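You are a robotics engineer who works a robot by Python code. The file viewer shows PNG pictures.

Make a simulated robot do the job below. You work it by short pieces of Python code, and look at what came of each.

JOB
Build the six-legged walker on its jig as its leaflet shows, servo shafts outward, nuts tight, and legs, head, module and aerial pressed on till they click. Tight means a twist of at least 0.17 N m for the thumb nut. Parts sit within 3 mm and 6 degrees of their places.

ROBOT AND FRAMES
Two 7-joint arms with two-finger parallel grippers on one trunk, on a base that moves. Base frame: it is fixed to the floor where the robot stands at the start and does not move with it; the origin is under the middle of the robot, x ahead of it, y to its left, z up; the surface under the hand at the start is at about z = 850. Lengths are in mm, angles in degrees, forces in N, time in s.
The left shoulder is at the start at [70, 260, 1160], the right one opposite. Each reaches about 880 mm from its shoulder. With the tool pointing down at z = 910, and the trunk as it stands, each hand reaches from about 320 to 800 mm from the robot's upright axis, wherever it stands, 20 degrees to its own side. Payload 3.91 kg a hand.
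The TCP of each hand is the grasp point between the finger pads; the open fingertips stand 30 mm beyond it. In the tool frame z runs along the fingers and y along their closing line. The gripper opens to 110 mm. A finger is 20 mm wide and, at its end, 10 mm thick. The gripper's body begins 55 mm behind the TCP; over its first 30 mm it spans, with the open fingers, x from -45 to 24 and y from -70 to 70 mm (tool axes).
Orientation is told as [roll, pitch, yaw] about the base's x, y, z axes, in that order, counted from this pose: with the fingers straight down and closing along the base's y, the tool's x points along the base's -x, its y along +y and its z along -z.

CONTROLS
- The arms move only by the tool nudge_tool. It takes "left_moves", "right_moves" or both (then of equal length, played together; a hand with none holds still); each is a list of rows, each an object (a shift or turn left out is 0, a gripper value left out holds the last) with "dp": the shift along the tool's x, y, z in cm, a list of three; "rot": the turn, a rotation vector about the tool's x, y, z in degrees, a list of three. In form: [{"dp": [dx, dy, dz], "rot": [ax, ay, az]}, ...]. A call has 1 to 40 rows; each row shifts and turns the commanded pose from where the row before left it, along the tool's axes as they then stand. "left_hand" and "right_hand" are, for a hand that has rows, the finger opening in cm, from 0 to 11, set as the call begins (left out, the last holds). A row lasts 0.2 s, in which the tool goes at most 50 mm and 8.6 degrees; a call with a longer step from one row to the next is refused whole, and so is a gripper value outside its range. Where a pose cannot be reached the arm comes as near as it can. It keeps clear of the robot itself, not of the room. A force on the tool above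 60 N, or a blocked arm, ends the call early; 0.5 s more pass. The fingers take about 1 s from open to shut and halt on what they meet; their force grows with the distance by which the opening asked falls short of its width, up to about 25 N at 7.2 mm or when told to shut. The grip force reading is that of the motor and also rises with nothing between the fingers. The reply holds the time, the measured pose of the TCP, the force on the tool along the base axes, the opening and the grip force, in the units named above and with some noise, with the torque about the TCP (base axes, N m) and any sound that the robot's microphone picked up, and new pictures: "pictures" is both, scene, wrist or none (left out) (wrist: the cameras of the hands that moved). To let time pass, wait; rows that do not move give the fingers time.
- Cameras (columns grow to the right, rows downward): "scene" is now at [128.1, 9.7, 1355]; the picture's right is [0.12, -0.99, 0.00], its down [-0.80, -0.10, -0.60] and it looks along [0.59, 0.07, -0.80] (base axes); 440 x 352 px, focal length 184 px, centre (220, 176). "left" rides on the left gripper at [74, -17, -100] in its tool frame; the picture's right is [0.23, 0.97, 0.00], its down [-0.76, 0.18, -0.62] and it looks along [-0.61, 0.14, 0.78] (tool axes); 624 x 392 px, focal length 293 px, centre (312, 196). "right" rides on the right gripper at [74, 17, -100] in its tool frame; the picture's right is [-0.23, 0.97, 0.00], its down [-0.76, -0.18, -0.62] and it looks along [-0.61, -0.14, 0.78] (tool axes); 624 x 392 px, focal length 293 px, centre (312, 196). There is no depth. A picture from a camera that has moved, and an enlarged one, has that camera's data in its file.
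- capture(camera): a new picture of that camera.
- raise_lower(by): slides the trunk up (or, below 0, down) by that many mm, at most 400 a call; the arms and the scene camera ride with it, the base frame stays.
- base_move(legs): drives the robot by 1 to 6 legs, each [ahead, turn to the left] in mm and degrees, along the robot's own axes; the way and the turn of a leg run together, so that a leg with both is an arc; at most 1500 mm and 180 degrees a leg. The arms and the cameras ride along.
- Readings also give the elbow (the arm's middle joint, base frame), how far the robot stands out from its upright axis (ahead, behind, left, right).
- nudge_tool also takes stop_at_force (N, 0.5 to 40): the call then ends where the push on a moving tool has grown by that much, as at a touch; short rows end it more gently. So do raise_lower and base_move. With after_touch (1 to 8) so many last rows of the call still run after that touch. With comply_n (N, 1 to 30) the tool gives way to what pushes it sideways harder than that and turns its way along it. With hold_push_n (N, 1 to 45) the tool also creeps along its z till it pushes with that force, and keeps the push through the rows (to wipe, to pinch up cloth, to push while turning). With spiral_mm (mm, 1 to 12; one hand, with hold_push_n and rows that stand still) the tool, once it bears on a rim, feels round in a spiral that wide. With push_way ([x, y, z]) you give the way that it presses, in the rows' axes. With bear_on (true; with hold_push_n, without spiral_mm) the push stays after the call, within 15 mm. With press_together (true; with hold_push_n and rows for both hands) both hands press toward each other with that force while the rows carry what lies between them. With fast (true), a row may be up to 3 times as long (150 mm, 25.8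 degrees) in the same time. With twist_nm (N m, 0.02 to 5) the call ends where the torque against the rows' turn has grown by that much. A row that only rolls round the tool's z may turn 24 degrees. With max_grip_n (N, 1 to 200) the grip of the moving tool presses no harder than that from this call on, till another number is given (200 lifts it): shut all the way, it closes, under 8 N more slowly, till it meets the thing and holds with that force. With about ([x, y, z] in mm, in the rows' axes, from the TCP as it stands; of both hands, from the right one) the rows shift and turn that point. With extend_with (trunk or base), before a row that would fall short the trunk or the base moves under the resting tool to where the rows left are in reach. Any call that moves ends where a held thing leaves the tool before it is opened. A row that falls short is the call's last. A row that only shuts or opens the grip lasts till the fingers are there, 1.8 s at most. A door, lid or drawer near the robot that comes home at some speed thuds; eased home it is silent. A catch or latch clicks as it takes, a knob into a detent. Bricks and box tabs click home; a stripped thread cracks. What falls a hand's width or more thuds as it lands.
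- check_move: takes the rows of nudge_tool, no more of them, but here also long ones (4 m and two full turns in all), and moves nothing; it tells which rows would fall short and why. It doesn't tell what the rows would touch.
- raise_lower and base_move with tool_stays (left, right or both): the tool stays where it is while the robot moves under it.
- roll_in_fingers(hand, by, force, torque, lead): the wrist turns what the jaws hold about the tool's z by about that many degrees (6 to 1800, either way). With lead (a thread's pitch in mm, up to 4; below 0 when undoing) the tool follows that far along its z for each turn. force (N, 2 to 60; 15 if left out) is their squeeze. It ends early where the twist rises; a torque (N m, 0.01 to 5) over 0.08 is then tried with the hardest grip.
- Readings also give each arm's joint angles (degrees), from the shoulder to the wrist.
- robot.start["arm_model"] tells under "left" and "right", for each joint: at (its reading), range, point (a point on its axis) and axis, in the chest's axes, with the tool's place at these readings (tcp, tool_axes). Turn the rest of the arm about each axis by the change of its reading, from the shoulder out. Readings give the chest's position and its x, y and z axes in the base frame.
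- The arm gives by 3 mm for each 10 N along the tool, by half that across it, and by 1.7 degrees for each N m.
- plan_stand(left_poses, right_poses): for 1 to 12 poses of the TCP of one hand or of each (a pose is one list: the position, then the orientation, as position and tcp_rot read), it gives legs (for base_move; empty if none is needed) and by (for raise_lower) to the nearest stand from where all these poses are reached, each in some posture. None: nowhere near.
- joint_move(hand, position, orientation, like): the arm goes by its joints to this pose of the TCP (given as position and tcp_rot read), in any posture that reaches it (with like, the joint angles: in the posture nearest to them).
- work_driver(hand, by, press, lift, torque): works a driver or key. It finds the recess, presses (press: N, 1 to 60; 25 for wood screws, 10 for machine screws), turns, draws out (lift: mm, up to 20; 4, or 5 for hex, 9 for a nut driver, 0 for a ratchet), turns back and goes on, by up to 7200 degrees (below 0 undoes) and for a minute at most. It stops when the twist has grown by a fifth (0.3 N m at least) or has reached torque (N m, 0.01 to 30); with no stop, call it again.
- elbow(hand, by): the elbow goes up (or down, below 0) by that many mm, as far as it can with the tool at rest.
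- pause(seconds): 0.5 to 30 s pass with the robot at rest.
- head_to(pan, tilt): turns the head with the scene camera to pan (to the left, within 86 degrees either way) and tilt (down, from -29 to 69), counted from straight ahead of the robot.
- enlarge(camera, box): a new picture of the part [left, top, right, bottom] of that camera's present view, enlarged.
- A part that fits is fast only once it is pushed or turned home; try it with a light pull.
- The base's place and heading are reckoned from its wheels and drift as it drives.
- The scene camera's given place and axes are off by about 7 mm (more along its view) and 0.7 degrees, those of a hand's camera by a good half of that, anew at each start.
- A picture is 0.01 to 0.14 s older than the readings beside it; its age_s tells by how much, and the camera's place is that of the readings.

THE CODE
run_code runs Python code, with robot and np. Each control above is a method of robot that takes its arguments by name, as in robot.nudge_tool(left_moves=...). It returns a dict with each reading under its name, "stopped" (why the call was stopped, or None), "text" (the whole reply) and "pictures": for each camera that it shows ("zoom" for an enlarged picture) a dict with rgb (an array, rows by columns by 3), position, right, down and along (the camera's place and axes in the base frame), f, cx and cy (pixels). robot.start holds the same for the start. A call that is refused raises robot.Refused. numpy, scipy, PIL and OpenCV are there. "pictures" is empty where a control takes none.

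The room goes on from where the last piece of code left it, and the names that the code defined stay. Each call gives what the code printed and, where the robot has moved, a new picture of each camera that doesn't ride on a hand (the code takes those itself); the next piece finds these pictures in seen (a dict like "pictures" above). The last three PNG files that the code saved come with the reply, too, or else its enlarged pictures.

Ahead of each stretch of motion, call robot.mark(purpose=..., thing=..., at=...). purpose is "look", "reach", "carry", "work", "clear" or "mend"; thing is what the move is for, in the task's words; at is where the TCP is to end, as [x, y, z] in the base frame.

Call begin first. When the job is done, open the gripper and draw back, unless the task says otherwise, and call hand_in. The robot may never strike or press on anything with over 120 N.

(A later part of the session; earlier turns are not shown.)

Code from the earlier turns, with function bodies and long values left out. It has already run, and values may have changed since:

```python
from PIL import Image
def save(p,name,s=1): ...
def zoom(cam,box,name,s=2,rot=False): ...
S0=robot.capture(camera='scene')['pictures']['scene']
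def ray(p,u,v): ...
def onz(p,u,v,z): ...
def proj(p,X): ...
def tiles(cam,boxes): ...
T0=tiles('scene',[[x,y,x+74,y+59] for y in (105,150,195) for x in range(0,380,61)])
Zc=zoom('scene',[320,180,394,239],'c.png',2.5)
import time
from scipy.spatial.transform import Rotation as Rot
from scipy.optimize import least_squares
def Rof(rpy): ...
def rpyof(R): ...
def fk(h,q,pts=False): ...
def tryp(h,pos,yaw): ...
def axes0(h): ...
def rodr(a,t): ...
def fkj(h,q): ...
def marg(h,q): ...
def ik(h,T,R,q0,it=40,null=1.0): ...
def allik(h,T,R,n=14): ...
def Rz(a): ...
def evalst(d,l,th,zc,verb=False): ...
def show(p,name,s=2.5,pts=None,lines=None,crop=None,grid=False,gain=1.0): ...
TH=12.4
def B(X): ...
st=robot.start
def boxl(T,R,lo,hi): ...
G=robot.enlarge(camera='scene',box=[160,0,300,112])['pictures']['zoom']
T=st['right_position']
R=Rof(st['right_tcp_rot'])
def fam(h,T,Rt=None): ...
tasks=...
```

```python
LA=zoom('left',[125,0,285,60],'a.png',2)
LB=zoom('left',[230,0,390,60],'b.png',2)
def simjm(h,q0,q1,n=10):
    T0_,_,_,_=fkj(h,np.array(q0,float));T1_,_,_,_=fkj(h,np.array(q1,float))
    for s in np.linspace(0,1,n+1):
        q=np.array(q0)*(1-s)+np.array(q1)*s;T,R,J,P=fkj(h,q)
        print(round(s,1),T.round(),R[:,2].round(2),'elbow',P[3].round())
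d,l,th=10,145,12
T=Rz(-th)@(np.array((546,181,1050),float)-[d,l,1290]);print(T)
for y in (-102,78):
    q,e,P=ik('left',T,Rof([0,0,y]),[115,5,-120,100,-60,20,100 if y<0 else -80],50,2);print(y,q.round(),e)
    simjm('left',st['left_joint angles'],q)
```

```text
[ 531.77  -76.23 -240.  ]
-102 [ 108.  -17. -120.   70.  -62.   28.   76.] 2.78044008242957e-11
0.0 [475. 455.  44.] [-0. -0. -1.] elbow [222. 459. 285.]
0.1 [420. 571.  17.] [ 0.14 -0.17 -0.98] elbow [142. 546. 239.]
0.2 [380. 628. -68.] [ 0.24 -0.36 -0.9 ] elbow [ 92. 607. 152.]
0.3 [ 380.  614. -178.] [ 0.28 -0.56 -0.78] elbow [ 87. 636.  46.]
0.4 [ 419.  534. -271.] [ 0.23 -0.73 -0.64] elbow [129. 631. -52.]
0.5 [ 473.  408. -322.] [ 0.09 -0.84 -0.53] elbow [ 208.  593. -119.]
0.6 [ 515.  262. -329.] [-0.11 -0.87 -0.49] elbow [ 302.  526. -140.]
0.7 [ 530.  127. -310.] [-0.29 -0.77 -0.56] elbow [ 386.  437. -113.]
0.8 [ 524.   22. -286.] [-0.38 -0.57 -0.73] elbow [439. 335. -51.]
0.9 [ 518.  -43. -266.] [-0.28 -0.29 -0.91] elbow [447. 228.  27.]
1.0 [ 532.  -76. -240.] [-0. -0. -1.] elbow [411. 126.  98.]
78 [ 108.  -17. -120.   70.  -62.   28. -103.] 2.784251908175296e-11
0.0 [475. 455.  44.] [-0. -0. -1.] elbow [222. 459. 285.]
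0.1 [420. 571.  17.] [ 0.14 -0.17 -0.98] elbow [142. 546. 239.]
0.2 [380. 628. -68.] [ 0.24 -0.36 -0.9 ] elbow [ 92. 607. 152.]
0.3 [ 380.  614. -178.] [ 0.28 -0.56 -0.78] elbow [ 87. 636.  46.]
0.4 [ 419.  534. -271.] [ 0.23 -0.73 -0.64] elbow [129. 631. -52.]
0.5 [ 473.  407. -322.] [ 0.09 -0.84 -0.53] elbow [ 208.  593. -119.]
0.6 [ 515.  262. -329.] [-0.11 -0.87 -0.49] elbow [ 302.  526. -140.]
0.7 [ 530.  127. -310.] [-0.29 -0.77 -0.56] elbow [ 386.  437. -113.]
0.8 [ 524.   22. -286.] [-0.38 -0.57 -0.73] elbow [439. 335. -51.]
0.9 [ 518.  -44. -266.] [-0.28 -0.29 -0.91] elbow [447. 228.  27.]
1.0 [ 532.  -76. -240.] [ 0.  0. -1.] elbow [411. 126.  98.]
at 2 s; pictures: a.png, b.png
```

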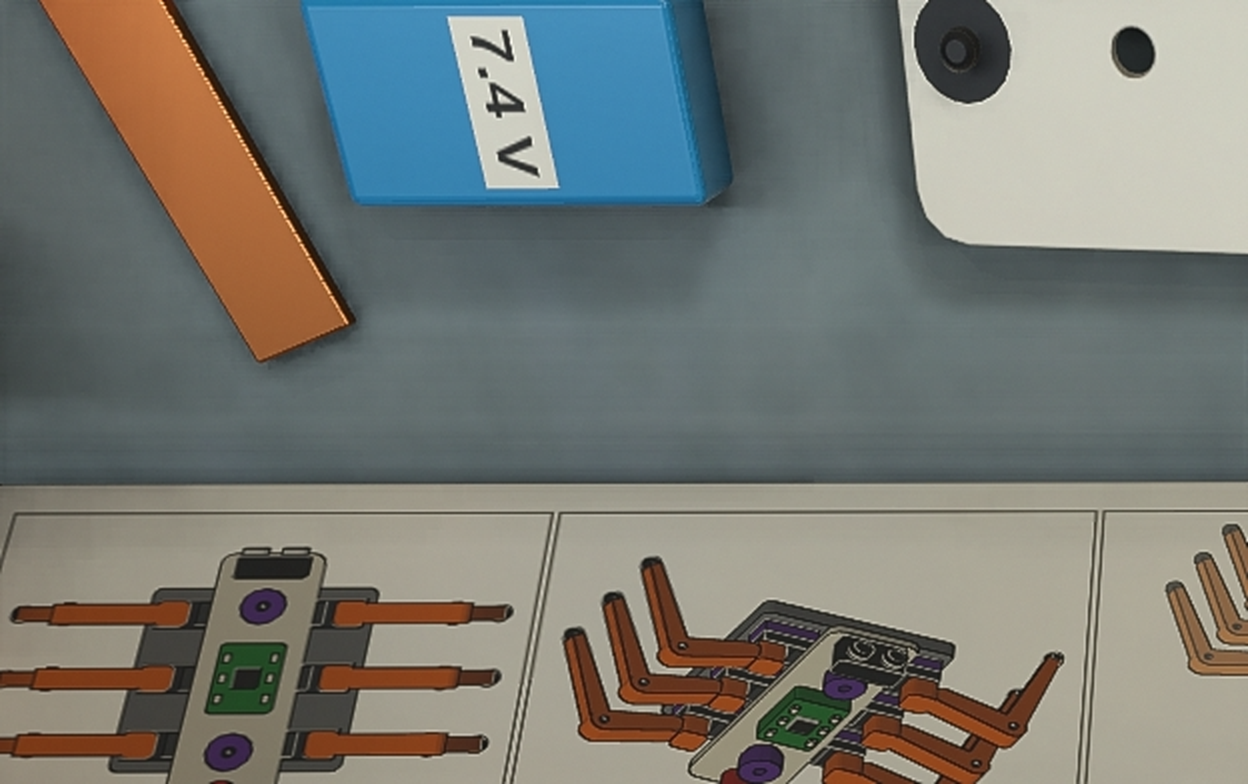

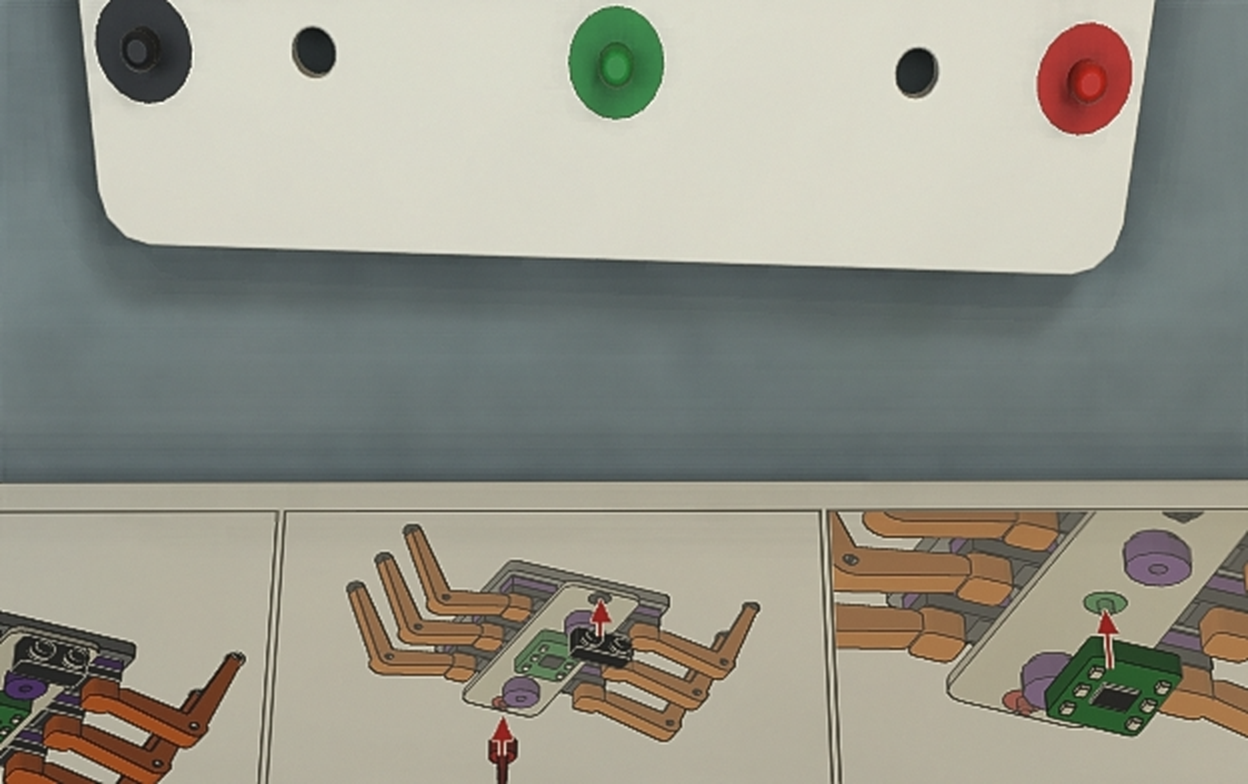

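```python
L0=robot.capture(camera='left')['pictures']['left'];Rr0=robot.capture(camera='right')['pictures']['right']
def brief(r):
    s='t=%.1f stop=%s'%(r['time_s'],r['stopped'])
    for h in('left','right'):
        s+='\n %s p=%s rot=%s F=%s M=%s open=%s gf=%s q=%s'%(h[0],r[h+'_position'],r[h+'_tcp_rot'],r[h+'_ft_force'],r[h+'_moment'],r[h+'_opening'],r[h+'_grasp_force'],np.round(r[h+'_joint angles']).astype(int).tolist())
    known=('time_s','left_','right_','trunk travel','robot x','stands out','chest','head pan')
    ex=[l for l in r['text'].split('\n') if not l.startswith(known)]
    print(s+'\n chest=%s'%r['chest position'],*ex)
robot.mark(purpose='reach',thing='stand in front of the walker jig, to reach the battery',at=[350,246,1268])
r=robot.raise_lower(by=110);brief(r)
r=robot.base_move(legs=[[0,-50],[-145,0],[0,74.4],[79,0]]);brief(r)
r=robot.head_to(pan=0,tilt=56);print(r['text']);st=r
zoom('scene',[0,0,440,352],'c.png',3);
```

```text
t=3.5 stop=None
 l p=[476.8, 456.1, 1312.4] rot=[0.1, 0.0, 0.0] F=[-0.2, 0.5, -0.6] M=[-0.01, -0.01, 0.04] open=110.0 gf=0.0 q=[-23, 146, 24, 88, -80, 50, 117]
 r p=[382.0, -60.5, 1268.1] rot=[-0.1, 0.1, -0.1] F=[-0.3, -0.3, 0.3] M=[-0.02, 0.01, 0.0] open=110.2 gf=0.1 q=[130, 12, -86, 113, -84, 41, -165]
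 chest=[0.6, -0.3, 1270.9]
t=11.7 stop=None
 l p=[227.3, 753.4, 1315.1] rot=[0.0, -0.1, 23.9] F=[-0.1, -0.6, 0.7] M=[0.02, -0.01, 0.0] open=110.0 gf=0.1 q=[-23, 146, 24, 88, -80, 50, 117]
 r p=[350.3, 243.7, 1268.7] rot=[0.0, -0.1, 23.8] F=[-0.4, 0.0, 0.2] M=[0.02, -0.03, 0.01] open=110.2 gf=0.0 q=[131, 12, -86, 113, -84, 41, -165]
 chest=[-23.4, 144.4, 1270.7]
time_s: 13.3
left_position: [230.4, 754.2, 1313.6]
left_tcp_rot: [0.0, 0.0, 23.9]
left_ft_force: [-0.4, 0.5, -0.2]
left_moment: [0.02, 0.02, 0.01]
left_opening: 110.0
left_grasp_force: 0.1
left_joint angles: [-23.0, 146.3, 24.4, 87.8, -79.7, 50.5, 116.9]
left_elbow: [-2.5, 653.3, 1555.3]
right_position: [351.7, 245.1, 1269.2]
right_tcp_rot: [0.0, 0.0, 23.8]
right_ft_force: [-0.7, 0.0, 0.0]
right_moment: [-0.03, -0.02, 0.02]
right_opening: 110.2
right_grasp_force: 0.0
right_joint angles: [130.6, 11.7, -86.1, 113.3, -83.6, 41.1, -164.6]
right_elbow: [428.5, 7.6, 1520.1]
trunk travel left (down, up): [-780.0, 160.0]
robot x, y, heading: [-20.5, 145.7, 23.9]
stands out: [528.0, 284.0, 539.0, 368.0]
chest position: [-20.8, 145.2, 1270.4]
chest axes: [[0.9141, 0.4054, -0.0006], [-0.4054, 0.9141, -0.0002], [0.0004, 0.0004, 1.0]]
head pan, tilt: [0.1, 56.1]
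at 13 s; pictures: scene, c.png
```

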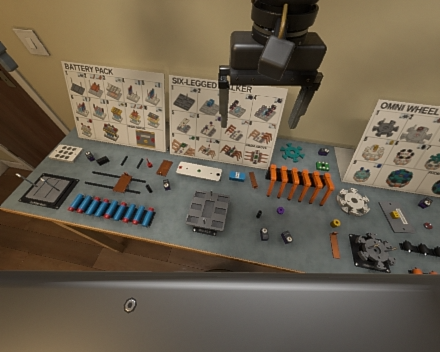

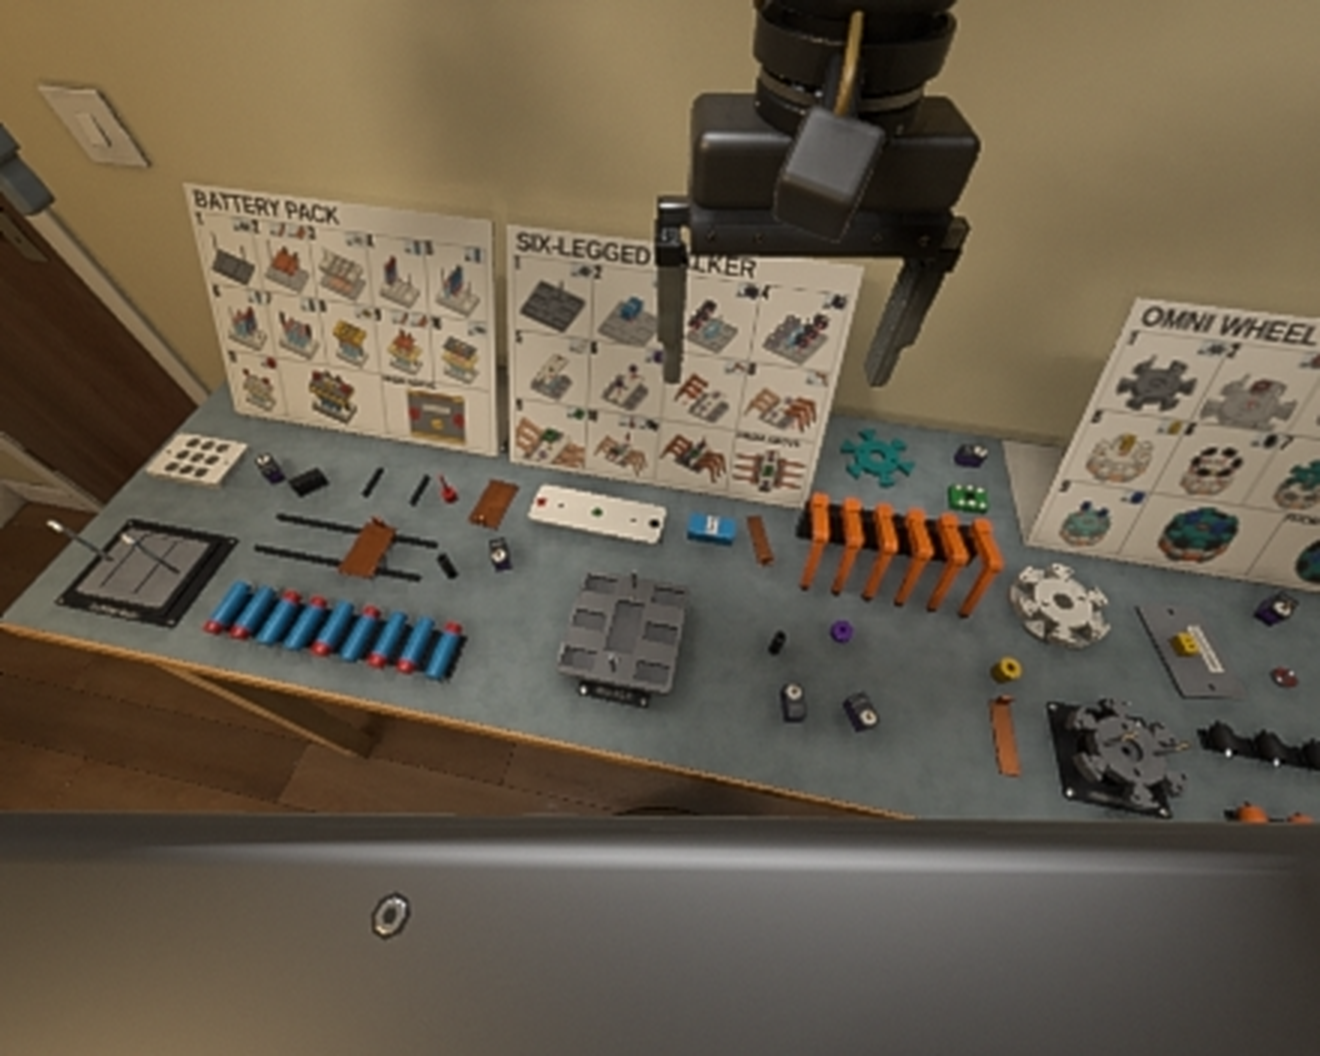

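```python
for i in range(4):
    r=robot.capture(camera='right');print(r.keys() if i==0 else '',r['text'][:80],r['pictures']['right']['position'],r['pictures']['right']['along']*100)
import cv2
def mosaic(cam,box,zm=4):
    # one big picture of a part of the view, from enlargements
    W,H=(440,352) if cam=='scene' else (624,392)
    base=robot.capture(camera=cam)['pictures'][cam]
    x0,y0,x1,y1=box;out=np.zeros((int((y1-y0)*zm),int((x1-x0)*zm),3),np.uint8)
    M=dict(base);M['f']=base['f']*zm;M['cx']=(base['cx']-x0)*zm;M['cy']=(base['cy']-y0)*zm
    w,h=W/zm,H/zm
    nx=int(np.ceil((x1-x0)/(w-2)));ny=int(np.ceil((y1-y0)/(h-2)))
    for j in range(ny):
        for i in range(nx):
            a=min(max(0,x0-1+i*(w-2)),W-w);b=min(max(0,y0-1+j*(h-2)),H-h)
            p=robot.enlarge(camera=cam,box=[a,b,a+w,b+h])['pictures']['zoom']
            k=M['f']/p['f']
            A=np.array([[k,0,M['cx']-k*p['cx']+0.5*k-0.5],[0,k,M['cy']-k*p['cy']+0.5*k-0.5]])
            im=cv2.warpAffine(np.asarray(p['rgb']).astype('uint8'),A,out.shape[1::-1],flags=cv2.INTER_LINEAR,borderMode=cv2.BORDER_REPLICATE)
            m=cv2.warpAffine(np.ones(p['rgb'].shape[:2],np.uint8),A,out.shape[1::-1],flags=cv2.INTER_NEAREST)>0
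            out[m]=im[m]
    M['rgb']=out;M['cam']=cam;return M
t=time.time()
SC=mosaic('scene',(0,125,440,285),6);print(time.time()-t)
R1=mosaic('right',(0,0,624,280),3);L1=mosaic('left',(0,0,624,280),3);print(time.time()-t)
show(SC,'a.png',1,crop=(850,150,2050,750));show(R1,'b.png',0.8);show(L1,'c.png',0.8)
```

```text
dict_keys(['stopped', 'text', 'taken', 'pictures']) taken [ 280.8  231.5 1368.5] [ 61.29  11.79 -78.13]
 taken [ 280.8  231.5 1368.5] [ 61.29  11.79 -78.13]
 taken [ 280.8  231.5 1368.5] [ 61.29  11.79 -78.13]
 taken [ 280.8  231.5 1368.5] [ 61.29  11.79 -78.13]
13.072856426239014
33.75088810920715
at 13 s; pictures: a.png, b.png, c.png
```

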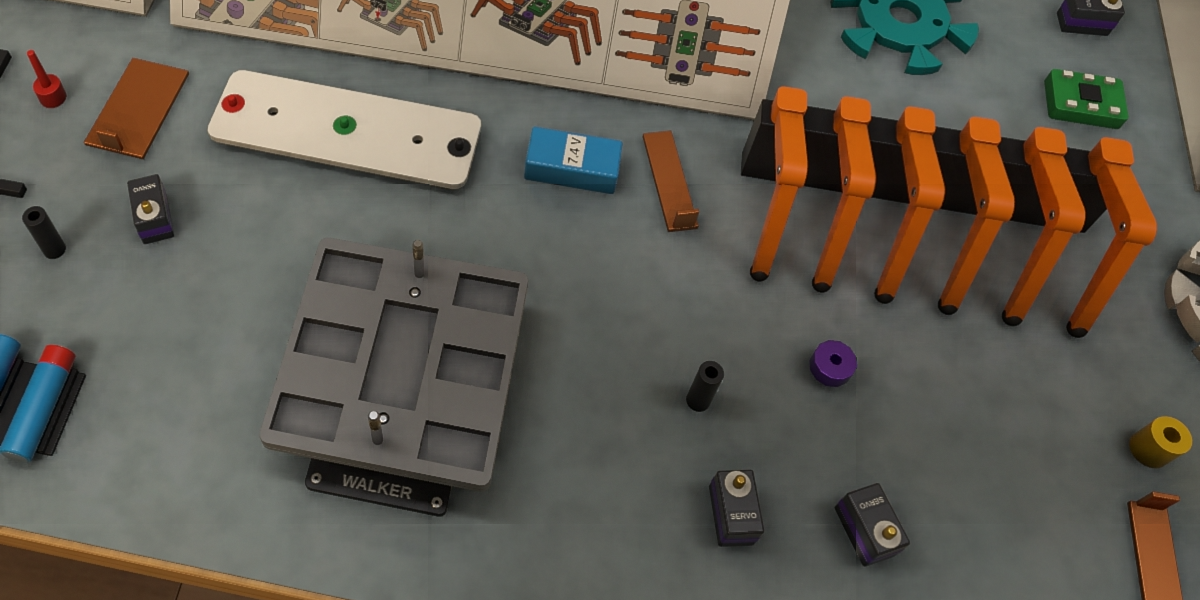

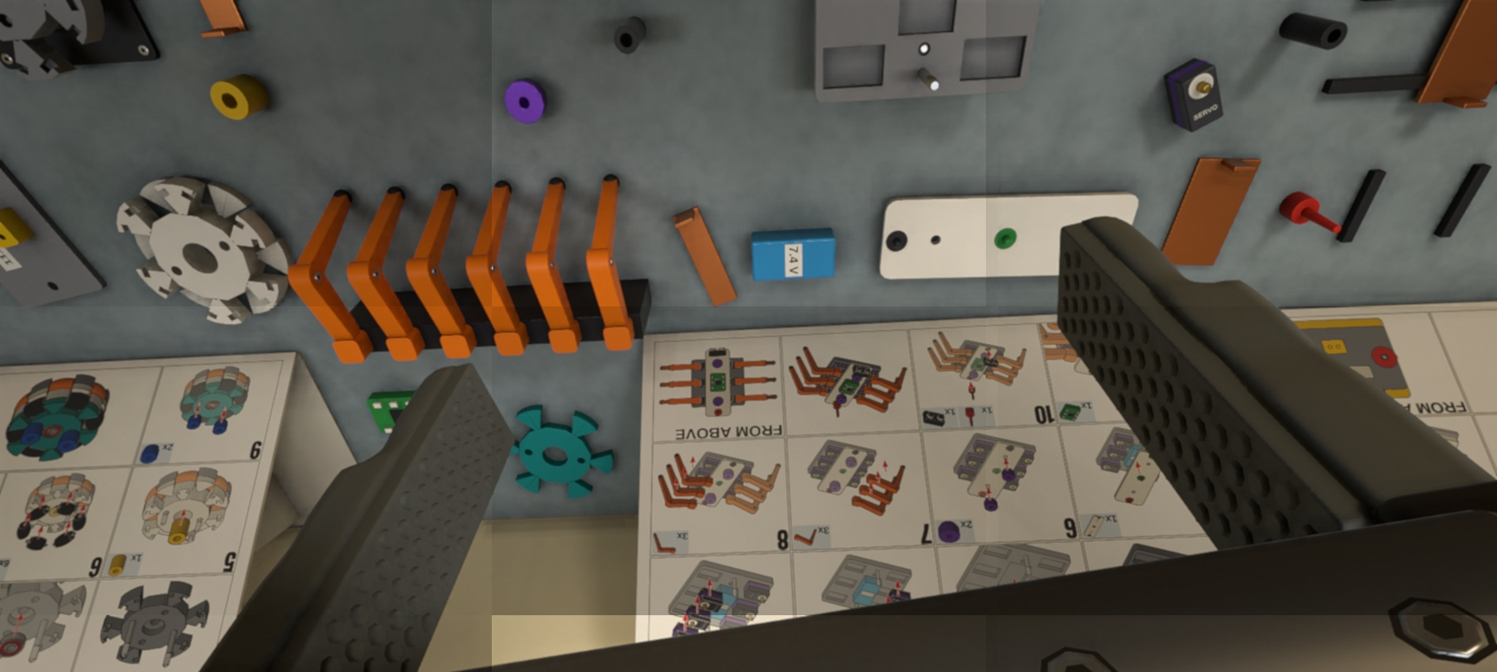

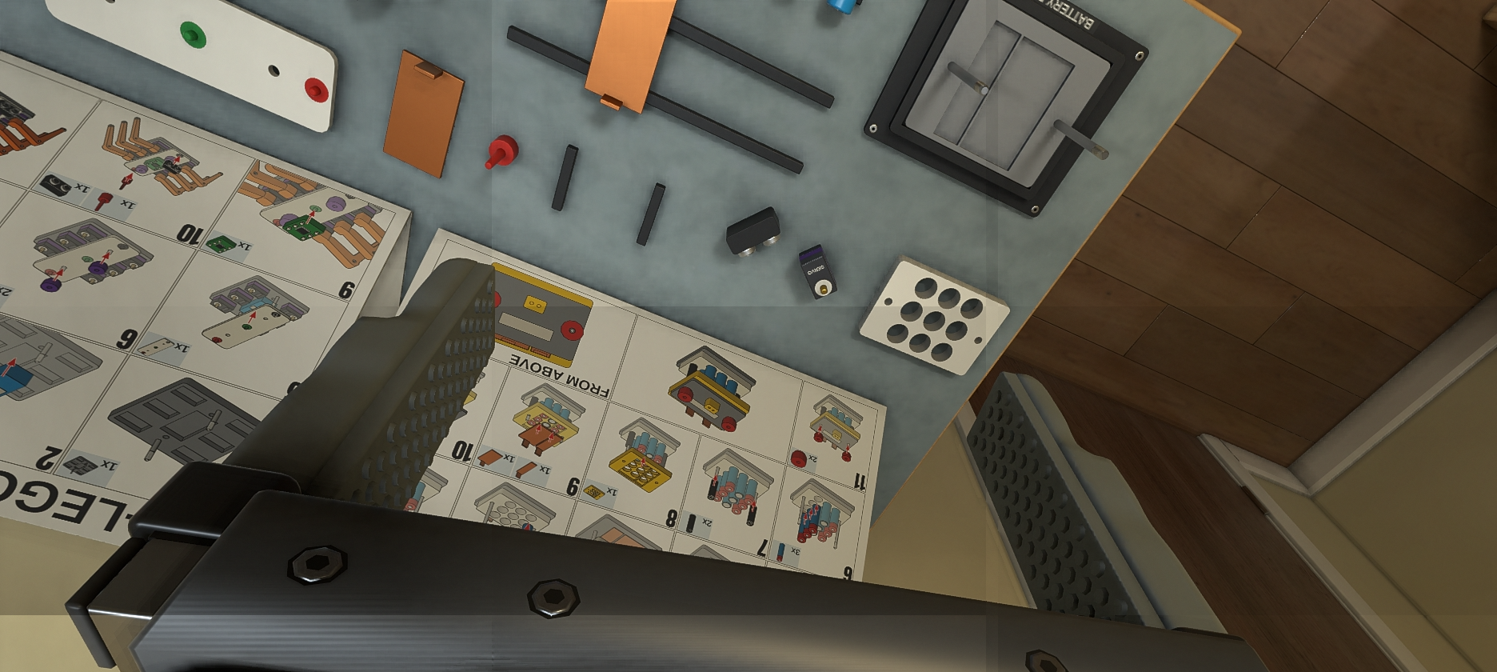

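```python
for i in range(6):
    r=robot.pause(seconds=0.5);c=robot.capture(camera='right')['pictures']['right']
    print(r['time_s'],r['right_position'],r['right_tcp_rot'],r['left_position'],r['chest position'],r['chest axes'][2],r['robot x, y, heading'],c['position'],(np.array(r['right_position'])+Rof(r['right_tcp_rot'])@[74,17,-100]).round(1))
```

```text
13.8 [351.4, 244.9, 1269.3] [0.0, 0.0, 23.8] [230.1, 754.0, 1313.8] [-21.1, 145.0, 1270.4] [0.0002, 0.0003, 1.0] [-20.5, 145.7, 23.9] [ 280.5  231.3 1368.6] [ 276.8  230.6 1369.3]
14.3 [351.3, 244.8, 1269.3] [0.0, 0.0, 23.8] [230.0, 754.0, 1313.9] [-21.2, 144.9, 1270.4] [0.0001, 0.0002, 1.0] [-20.5, 145.7, 23.9] [ 280.3  231.2 1368.6] [ 276.7  230.5 1369.3]
14.8 [351.3, 244.8, 1269.3] [0.0, 0.0, 23.8] [230.0, 754.0, 1313.9] [-21.3, 144.9, 1270.4] [0.0, 0.0002, 1.0] [-20.5, 145.7, 23.9] [ 280.3  231.2 1368.6] [ 276.7  230.5 1369.3]
15.3 [351.3, 244.8, 1269.3] [0.0, 0.0, 23.8] [230.0, 754.0, 1313.9] [-21.2, 144.9, 1270.4] [0.0001, 0.0002, 1.0] [-20.5, 145.7, 23.9] [ 280.3  231.3 1368.6] [ 276.7  230.5 1369.3]
15.8 [351.3, 244.8, 1269.3] [0.0, 0.0, 23.8] [230.0, 754.0, 1313.9] [-21.2, 144.9, 1270.4] [0.0001, 0.0002, 1.0] [-20.5, 145.7, 23.9] [ 280.3  231.3 1368.6] [ 276.7  230.5 1369.3]
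16.3 [351.3, 244.8, 1269.3] [0.0, 0.0, 23.8] [230.0, 754.0, 1313.9] [-21.2, 144.9, 1270.4] [0.0001, 0.0002, 1.0] [-20.5, 145.7, 23.9] [ 280.3  231.3 1368.6] [ 276.7  230.5 1369.3]
at 16 s; pictures: scene
```

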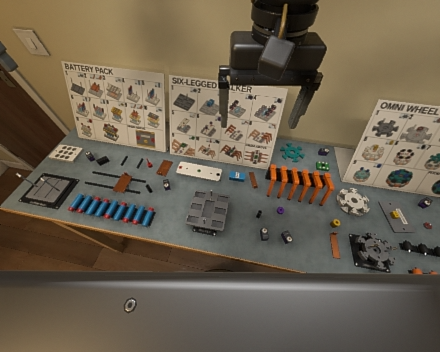

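```python
def camtool(p,T,R):
    return R.T@(np.array(p['position'])-T),np.array([R.T@np.array(p[k]) for k in('right','down','along')])
s0=robot.start;st=r
for h,p,s in(('left',L0,s0),('right',Rr0,s0),('left',robot.capture(camera='left')['pictures']['left'],r),('right',c,r)):
    a,b=camtool(p,np.array(s[h+'_position']),Rof(s[h+'_tcp_rot']));print(h,a,np.round(b*100,1).ravel(),p['f'],p['cx'],p['cy'])
def fingers(T,R,op,ztip=30):
    L=[]
    for sg in(1,-1):
        L+=boxl(T,R,(-10,sg*op/2,5),(10,sg*(op/2+10),ztip))
    return L
R1=mosaic('right',(120,60,560,240),3);L1b=mosaic('left',(120,60,560,240),3)
show(R1,'a.png',1,lines=fingers(np.array(r['right_position']),Rof(r['right_tcp_rot']),110.2),gain=1.5)
show(L1b,'b.png',1,lines=fingers(np.array(r['left_position']),Rof(r['left_tcp_rot']),110),gain=1.5)
```

```text
left [  72.73  -16.42 -100.36] [ 22.7  97.4   0.2 -76.2  17.9 -62.2 -60.6  14.   78.3] 293.1 312.0 196.0
right [  71.53   17.3  -100.13] [-22.6  97.4  -0.2 -76.2 -17.8 -62.3 -60.7 -13.9  78.2] 293.1 312.0 196.0
left [  74.35  -16.71 -100.  ] [ 22.8  97.4   0.2 -76.1  17.9 -62.4 -60.8  14.1  78.2] 293.1 312.0 196.0
right [ 70.41  16.3  -99.3 ] [-22.5  97.4  -0.1 -76.1 -17.6 -62.4 -60.9 -13.9  78.1] 293.1 312.0 196.0
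at 16 s; pictures: a.png, b.png
```

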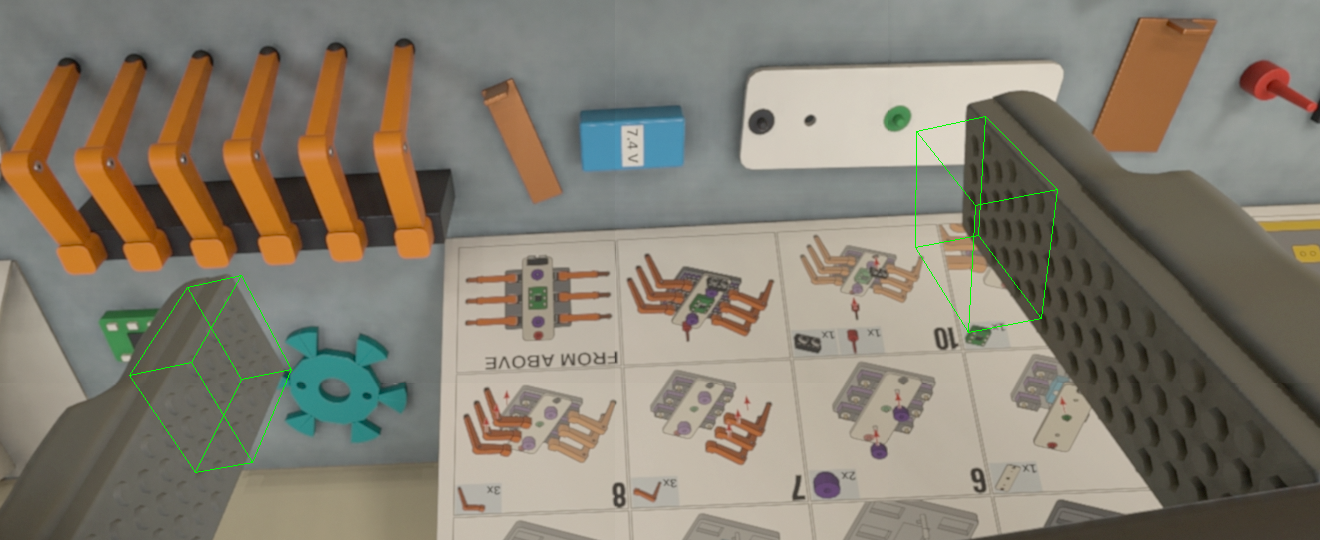

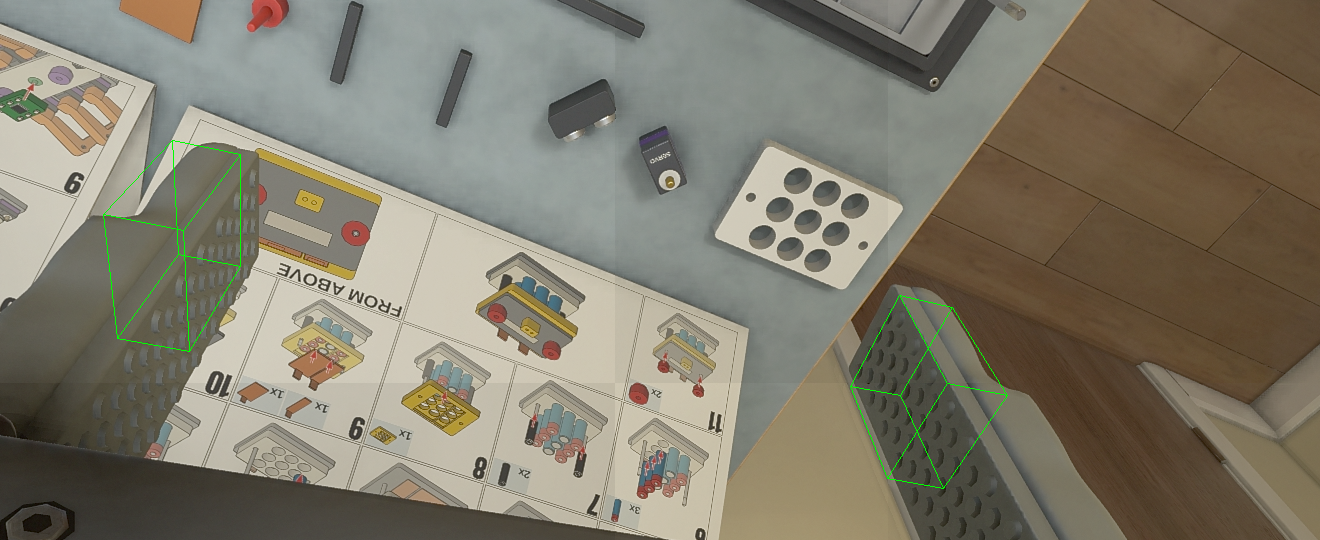

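```python
def mosaic(cam,box,zm=4):
    W,H=(440,352) if cam=='scene' else (624,392)
    base=robot.capture(camera=cam)['pictures'][cam];bi=np.asarray(base['rgb']).astype(float)
    x0,y0,x1,y1=box;out=np.zeros((int((y1-y0)*zm),int((x1-x0)*zm),3),np.uint8)
    M=dict(base);M['f']=base['f']*zm;M['cx']=(base['cx']-x0)*zm;M['cy']=(base['cy']-y0)*zm
    w,h=W/zm,H/zm
    nx=int(np.ceil((x1-x0)/(w-2)));ny=int(np.ceil((y1-y0)/(h-2)))
    for j in range(ny):
        for i in range(nx):
            a=min(max(0,x0-1+i*(w-2)),W-w);b=min(max(0,y0-1+j*(h-2)),H-h)
            p=robot.enlarge(camera=cam,box=[a,b,a+w,b+h])['pictures']['zoom']
            k=M['f']/p['f'];z=np.asarray(p['rgb']).astype(float)
            ref=bi[int(round(b)):int(round(b+h)),int(round(a)):int(round(a+w))]
            z=(z*(ref.mean((0,1))/z.mean((0,1)))).clip(0,255).astype('uint8')
            A=np.array([[k,0,M['cx']-k*p['cx']+0.5*k-0.5],[0,k,M['cy']-k*p['cy']+0.5*k-0.5]])
            im=cv2.warpAffine(z,A,out.shape[1::-1],flags=cv2.INTER_LINEAR,borderMode=cv2.BORDER_REPLICATE)
            m=cv2.warpAffine(np.ones(z.shape[:2],np.uint8),A,out.shape[1::-1],flags=cv2.INTER_NEAREST)>0
            out[m]=im[m]
    M['rgb']=out;M['cam']=cam;M['base']=base
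    for k in('position','right','down','along'):M[k]=np.array(M[k],float)
    return M
def tri(obs):
    A=np.zeros((3,3));b=np.zeros(3);rs=[]
    for p,u,v in obs:
        o,d=ray(p,u,v);P=np.eye(3)-np.outer(d,d);A+=P;b+=P@o;rs.append((o,P))
    X=np.linalg.solve(A,b);return X,np.array([np.linalg.norm(P@(X-o)) for o,P in rs])
SC=mosaic('scene',(0,125,440,285),6)
R1=mosaic('right',(0,0,624,260),3);L1=mosaic('left',(0,0,624,260),3)
sc=lambda u,v:(SC,u+850,v+150);r1=lambda u,v:(R1,u/0.8,v/0.8)
for n,a,b in[('RF inner-far',(461,272),(884,85)),('RF outer-far',(520,283),(825,87)),('RF outer-near',(514,314),(822,47)),('LF outer-far',(326,249),(1020,77)),('LF inner-far',(382,258),(959,80)),('post top',(418,244),(934,85)),('green',(344,124),(1005,238)),('hole',(417,139),(936,240)),('nut',(835,358),(524,102)),('sL shaft',(146,206),(1206,88))]:
    X,e=tri([sc(*a),r1(*b)]);print(n,X,B(X),e)
```

```text
RF inner-far [338.27 312.34 953.65] [397.45 232.42 953.65] [2.71 2.71]
RF outer-far [345.37 282.29 952.09] [397.93 201.54 952.09] [2.8 2.8]
RF outer-near [327.92 277.24 952.02] [379.8  200.35 952.02] [1.72 1.72]
LF outer-far [320.94 380.88 956.15] [395.25 303.08 956.15] [1.8 1.8]
LF inner-far [328.42 351.4  954.96] [396.21 272.68 954.96] [1.12 1.12]
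post top [329.38 330.78 983.95] [392.73 252.33 983.95] [2.06 2.06]
green [407.48 417.   936.9 ] [487.52 319.77 936.9 ] [1.18 1.18]
hole [418.23 376.   932.04] [489.22 277.42 932.04] [2.09 2.09]
nut [393.79 116.23 907.7 ] [409.56  28.96 907.7 ] [1.86 1.86]
sL shaft [307.92 484.31 948.81] [404.73 406.89 948.81] [0.67 0.67]
at 16 s; pictures: 214_zoom.png, 215_zoom.png, 216_zoom.png
```

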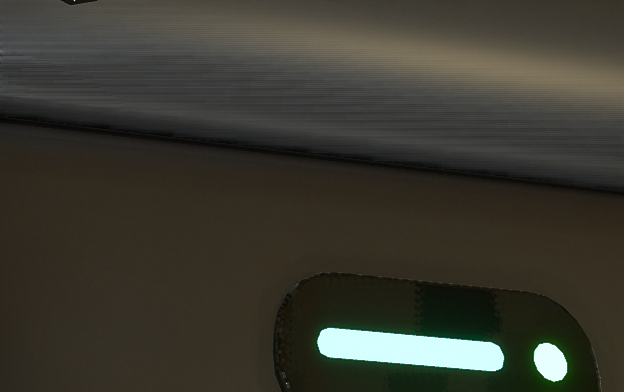

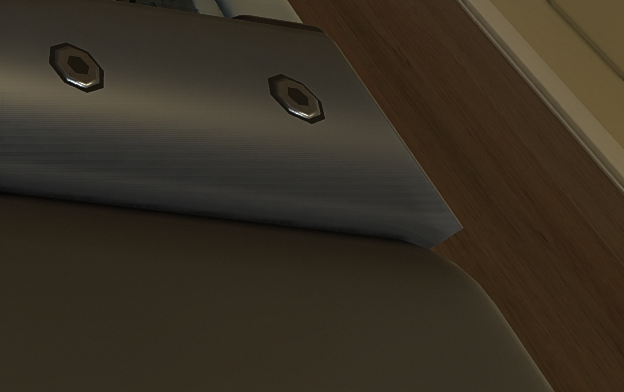

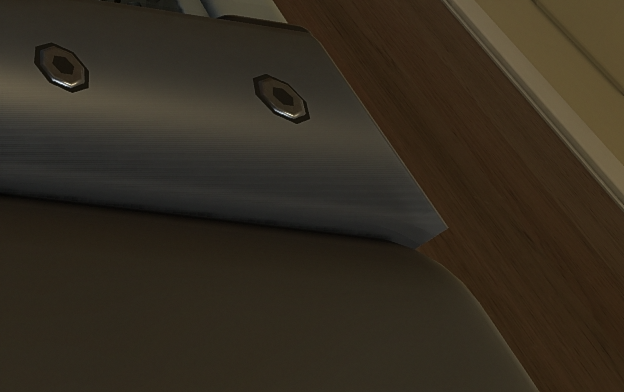

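```python
def crop6(cam,u,v,w=104,h=65.33):
    p=robot.enlarge(camera=cam,box=[u-w/2,v-h/2,u+w/2,v+h/2])['pictures']['zoom'];p['cam']=cam;return p
FR=[crop6('right',205,165),crop6('right',455,118)];FL=[crop6('left',195,130),crop6('left',420,175)]
def sheet(ps,name,s=1,gain=1.6,cols=2):
    ims=[(255*(np.asarray(p['rgb'])/255.)**(1/gain)).astype('uint8') for p in ps]
    while len(ims)%cols: ims.append(ims[0]*0)
    a=np.vstack([np.hstack(ims[i:i+cols]) for i in range(0,len(ims),cols)])
    im=Image.fromarray(a);im.resize((int(im.width*s),int(im.height*s)),Image.BICUBIC).save(name)
sheet(FR+FL,'a.png',1.25)
```

```text
at 16 s; pictures: a.png
```

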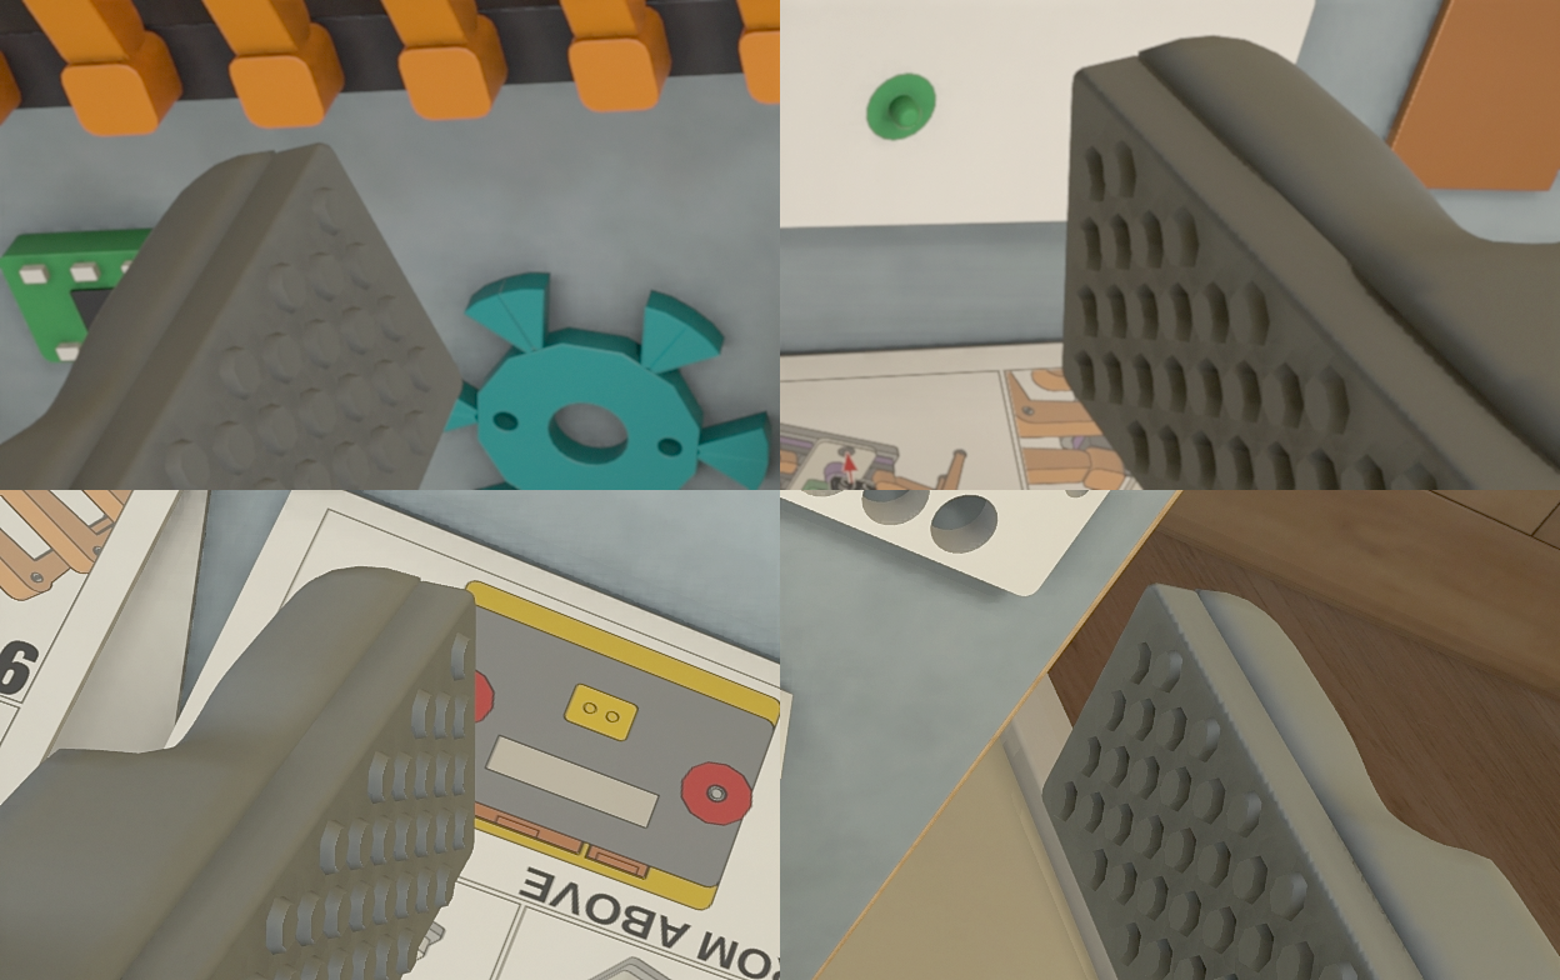

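```python
def norm(p,u,v): return np.array([(u-p['cx'])/p['f'],(v-p['cy'])/p['f']])
NOM={'right':(np.array([74,17,-100.]),np.array([[-.226,.974,0],[-.762,-.177,-.623],[-.607,-.141,.782]])),'left':(np.array([74,-17,-100.]),np.array([[.226,.974,0],[-.762,.177,-.623],[-.607,.141,.782]]))}
for h in NOM:
    U,_,V=np.linalg.svd(NOM[h][1]);NOM[h]=(NOM[h][0],U@V)
FO={'right':[((10,-55.1,30),norm(FR[0],326/1.25,141/1.25)),((-10,-55.1,30),norm(FR[0],464/1.25,384/1.25)),((10,55.1,30),norm(FR[1],(1074-780)/1.25,70/1.25)),((-10,55.1,30),norm(FR[1],(1062-780)/1.25,372/1.25))],
'left':[((10,-55,30),norm(FL[0],474/1.25,100/1.25)),((-10,-55,30),norm(FL[0],474/1.25,363/1.25)),((10,55,30),norm(FL[1],(1152-780)/1.25,92/1.25)),((-10,55,30),norm(FL[1],(1041-780)/1.25,306/1.25))]}
def fres(h,x):
    c=NOM[h][0]+x[:3];A=Rot.from_rotvec(np.radians(x[3:6])).as_matrix()@NOM[h][1];r=[]
    for X,n in FO[h]:
        X=np.array(X,float);X[0]*=x[6]/20;Y=A@(X-c);r+=list(Y[:2]-n*Y[2])
    return np.array(r)
HF={}
for h in FO:
    s=least_squares(lambda x:np.r_[fres(h,x)/0.2,x[:3]/4,x[3:6]/0.4,(x[6]-20)/1],[0,0,0,0,0,0,20.]);print(h,s.x,fres(h,s.x));HF[h]=s.x
```

```text
right [-10.17  -4.56  10.2    0.1    0.09  -0.78  19.07] [ 0.11  0.02 -0.08 -0.11 -0.07 -0.1   0.03  0.2 ]
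left [ 1.48 -1.1  -5.88  0.08  0.06 -0.28 19.43] [ 0.02  0.01 -0.03 -0.04  0.04 -0.02 -0.03  0.06]
at 16 s; pictures: none, as the robot has not moved
```

```python
def toolof(p):
    # tool pose implied by a hand picture's given camera pose
    h=p['cam'];A=np.array([p['right'],p['down'],p['along']],float);U,_,V=np.linalg.svd(A);A=U@V
    R=A.T@NOM[h][1];return np.array(p['position'])-R@NOM[h][0],R
CAL={'left':np.r_[HF['left'][:6],0],'right':np.r_[HF['right'][:6],0],'scene':np.zeros(7)}
def fix(p,x=None):
    h=p['cam'];x=CAL[h] if x is None else x;q=dict(p)
    A=np.array([p['right'],p['down'],p['along']],float);U,_,V=np.linalg.svd(A);A=U@V
    if h=='scene': q['position']=np.array(p['position'])+A.T@x[:3]
    else: q['position']=np.array(p['position'])+A.T@NOM[h][1]@x[:3]
    A=Rot.from_rotvec(np.radians(x[3:6])).as_matrix()@A
    q['right'],q['down'],q['along']=A;q['f']=p['f']*(1+x[6]/100);return q
f1=fix(R1)
bt=[onz(f1,u/0.8,v/0.8,870) for u,v in[(752,242),(835,240),(834,277),(754,280)]];print(np.array(bt),np.mean(bt,0),B(np.mean(bt,0)))
bs=[onz(SC,u+850,v+150,870) for u,v in[(532,127),(622,141),(617,177),(526,162)]];print(np.array(bs),np.mean(bs,0))
# ---------- motion tools
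STATE={'r':st}
def cur(h):
    r=STATE['r'];return np.array(r[h+'_position'],float),Rof(r[h+'_tcp_rot'])
def yawof(R): return rpyof(R)[2]
def RR(yaw,tilt=(0,0,0)): return Rot.from_rotvec(np.radians(tilt)).as_matrix()@Rof([0,0,yaw])
def split(R):
    z=R[:,2];ax=np.cross([0,0,-1.],z);s=np.linalg.norm(ax)
    t=ax/s*np.degrees(np.arctan2(s,-z[2])) if s>1e-9 else np.zeros(3)
    return yawof(Rot.from_rotvec(-np.radians(t)).as_matrix()@R),t
def path(T,R,wps,vmax=42,wmax=8.3,blend=40,ramp=2.5,rotspan=None,yaw0=None):
    # wps: (pos,yaw[,tilt]) ; yaws are unwrapped, counted on from the start yaw nearest yaw0
    y0,t0=split(R)
    if yaw0 is not None: y0+=360*round((yaw0-y0)/360)
    K=[np.r_[T,y0,t0]]
    for w in wps:
        K.append(np.r_[w[0],K[-1][3] if len(w)<2 or w[1] is None else w[1],w[2] if len(w)>2 else np.zeros(3)])
    K=np.array(K);D=[K[0]]
    for i in range(1,len(K)-1):
        a,b,c=K[i-1:i+2];bl=blend[i-1] if hasattr(blend,'__len__') else blend
        f0=min(.5,bl/max(np.linalg.norm((b-a)[:3]),1e-6));f1_=min(.5,bl/max(np.linalg.norm((c-b)[:3]),1e-6))
        p0=b+(a-b)*f0;p1=b+(c-b)*f1_
        D+=list(np.linspace(D[-1],p0,20)[1:]);D+=[(1-s)**2*p0+2*s*(1-s)*b+s*s*p1 for s in np.linspace(0,1,20)[1:]]
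    D+=list(np.linspace(D[-1],K[-1],20)[1:]);D=np.array(D);dD=np.diff(D,axis=0)
    dl=np.maximum(np.linalg.norm(dD[:,:3],axis=1)/vmax,np.sqrt(dD[:,3]**2+(dD[:,4:]**2).sum(1))/wmax)+1e-9
    l=np.r_[0,np.cumsum(dl)];Ltot=l[-1];n=1
    while True:
        k=np.arange(n)+.5;w=np.minimum(1,np.minimum(k,n-k)/ramp)
        if w.sum()>=Ltot:break
        n+=1
    s=np.cumsum(w)/w.sum()*Ltot
    P=np.array([np.interp(s,l,D[:,j]) for j in range(7)]).T
    return [(p[:3],RR(p[3],p[4:])) for p in P]
def torows(T,R,poses):
    rows=[]
    for t,r in poses:
        rows.append({'dp':(R.T@(t-T)/10).round(4).tolist(),'rot':np.degrees(Rot.from_matrix(R.T@r).as_rotvec()).round(3).tolist()});T,R=t,r
    return rows
def track(h,poses):
    # follow the poses with my own IK and give the joint margins
    r=STATE['r'];C=np.array(r['chest axes']).T;c=np.array(r['chest position']);q=np.array(r[h+'_joint angles']);Q=[];E=[]
    for t,Rm in poses:
        q,e,P=ik(h,C.T@(t-c),C.T@Rm,q,10,1);Q.append(q);E.append(e)
    Q=np.array(Q);return 'ik err %.1f end %s minmarg %s'%(max(E),Q[-1].round(),np.array([marg(h,q) for q in Q]).min(0).round())
def go(h,wps,hand=None,dry=False,start=None,extra=0,pk={},**kw):
    T,R=start if start is not None else cur(h)
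    poses=path(T,R,wps,**pk);rows=torows(T,R,poses)+[{'dp':[0,0,0]}]*extra
    c=robot.check_move(**{h+'_moves':rows})
    if dry: print(len(rows),'rows;',track(h,poses));print(c['text']);return c
    if not okmove(c) and not kw.pop('anyway',False): print('NOT RUN',c['text']);raise RuntimeError('short')
    kw.pop('anyway',None)
    if hand is not None: kw[h+'_hand']=hand/10
    r=robot.nudge_tool(**{h+'_moves':rows},**kw);STATE['r']=r;LOG.append(r);return r
LOG=[]
c=go('right',[((494,294,975),-77.6)],dry=True);print({k:v for k,v in c.items() if k!='text'})
```

```text
[[472.46 270.15 870.  ]
 [460.9  327.58 870.  ]
 [487.65 333.77 870.  ]
 [500.02 276.65 870.  ]] [480.26 302.04 870.  ] [533.91 191.86 870.  ]
[[495.13 329.7  870.  ]
 [508.62 271.89 870.  ]
 [480.96 265.41 870.  ]
 [467.98 322.79 870.  ]] [488.17 297.45 870.  ]
15 rows; ik err 0.0 end [ 104.    5. -121.   91.  -60.   14.  -83.] minmarg [31. 28. 25. 29. 14. 72. 11.]
every row is in reach
{'stopped': None, 'every row is in reach': '', 'pictures': {}}
at 16 s; pictures: scene
```

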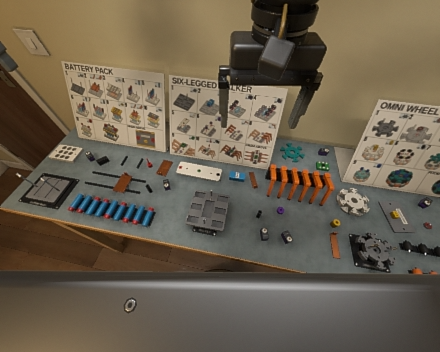

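```python
def okmove(c): return 'every row is in reach' in c['text']
VIEWS={}
def snap(h,name,box=(100,0,524,250),zm=3):
    M=mosaic(h,box,zm);M['read']=STATE['r'];VIEWS[name]=M
    T,R=toolof(M);t,r=cur(h)
    print(name,'cam-tool',T.round(1),rpyof(R).round(2),'minus reading',(T-t).round(1),(rpyof(R)-rpyof(r)).round(2));return M
R1['read']=st;L1['read']=st;VIEWS['R1']=R1;VIEWS['L1']=L1;VIEWS['SC']=SC
robot.mark(purpose='reach',thing='battery',at=[483,300,885])
r=go('right',[((483,300,965),-78)],hand=50);brief(r)
M=snap('right','R2',box=(0,0,624,260));show(M,'a.png',0.8)
```

```text
t=19.7 stop=None
 l p=[229.9, 754.2, 1313.8] rot=[0.0, 0.0, 23.9] F=[0.4, -0.4, -0.3] M=[0.0, 0.01, -0.01] open=110.0 gf=0.1 q=[-23, 146, 24, 88, -80, 50, 117]
 r p=[482.8, 301.0, 964.4] rot=[-0.2, -0.2, -77.9] F=[0.5, 0.6, 0.1] M=[0.0, 0.0, 0.03] open=50.5 gf=0.0 q=[99, 5, -115, 90, -66, 10, -84]
 chest=[-21.3, 145.1, 1270.5] right joints allow a turn about the tool's z of: [260.0, -100.0]
R2 cam-tool [485.  302.1 964.3] [ -0.2   -0.12 -77.96] minus reading [ 2.2  1.1 -0.1] [ 0.    0.08 -0.06]
at 20 s; pictures: scene, a.png
```

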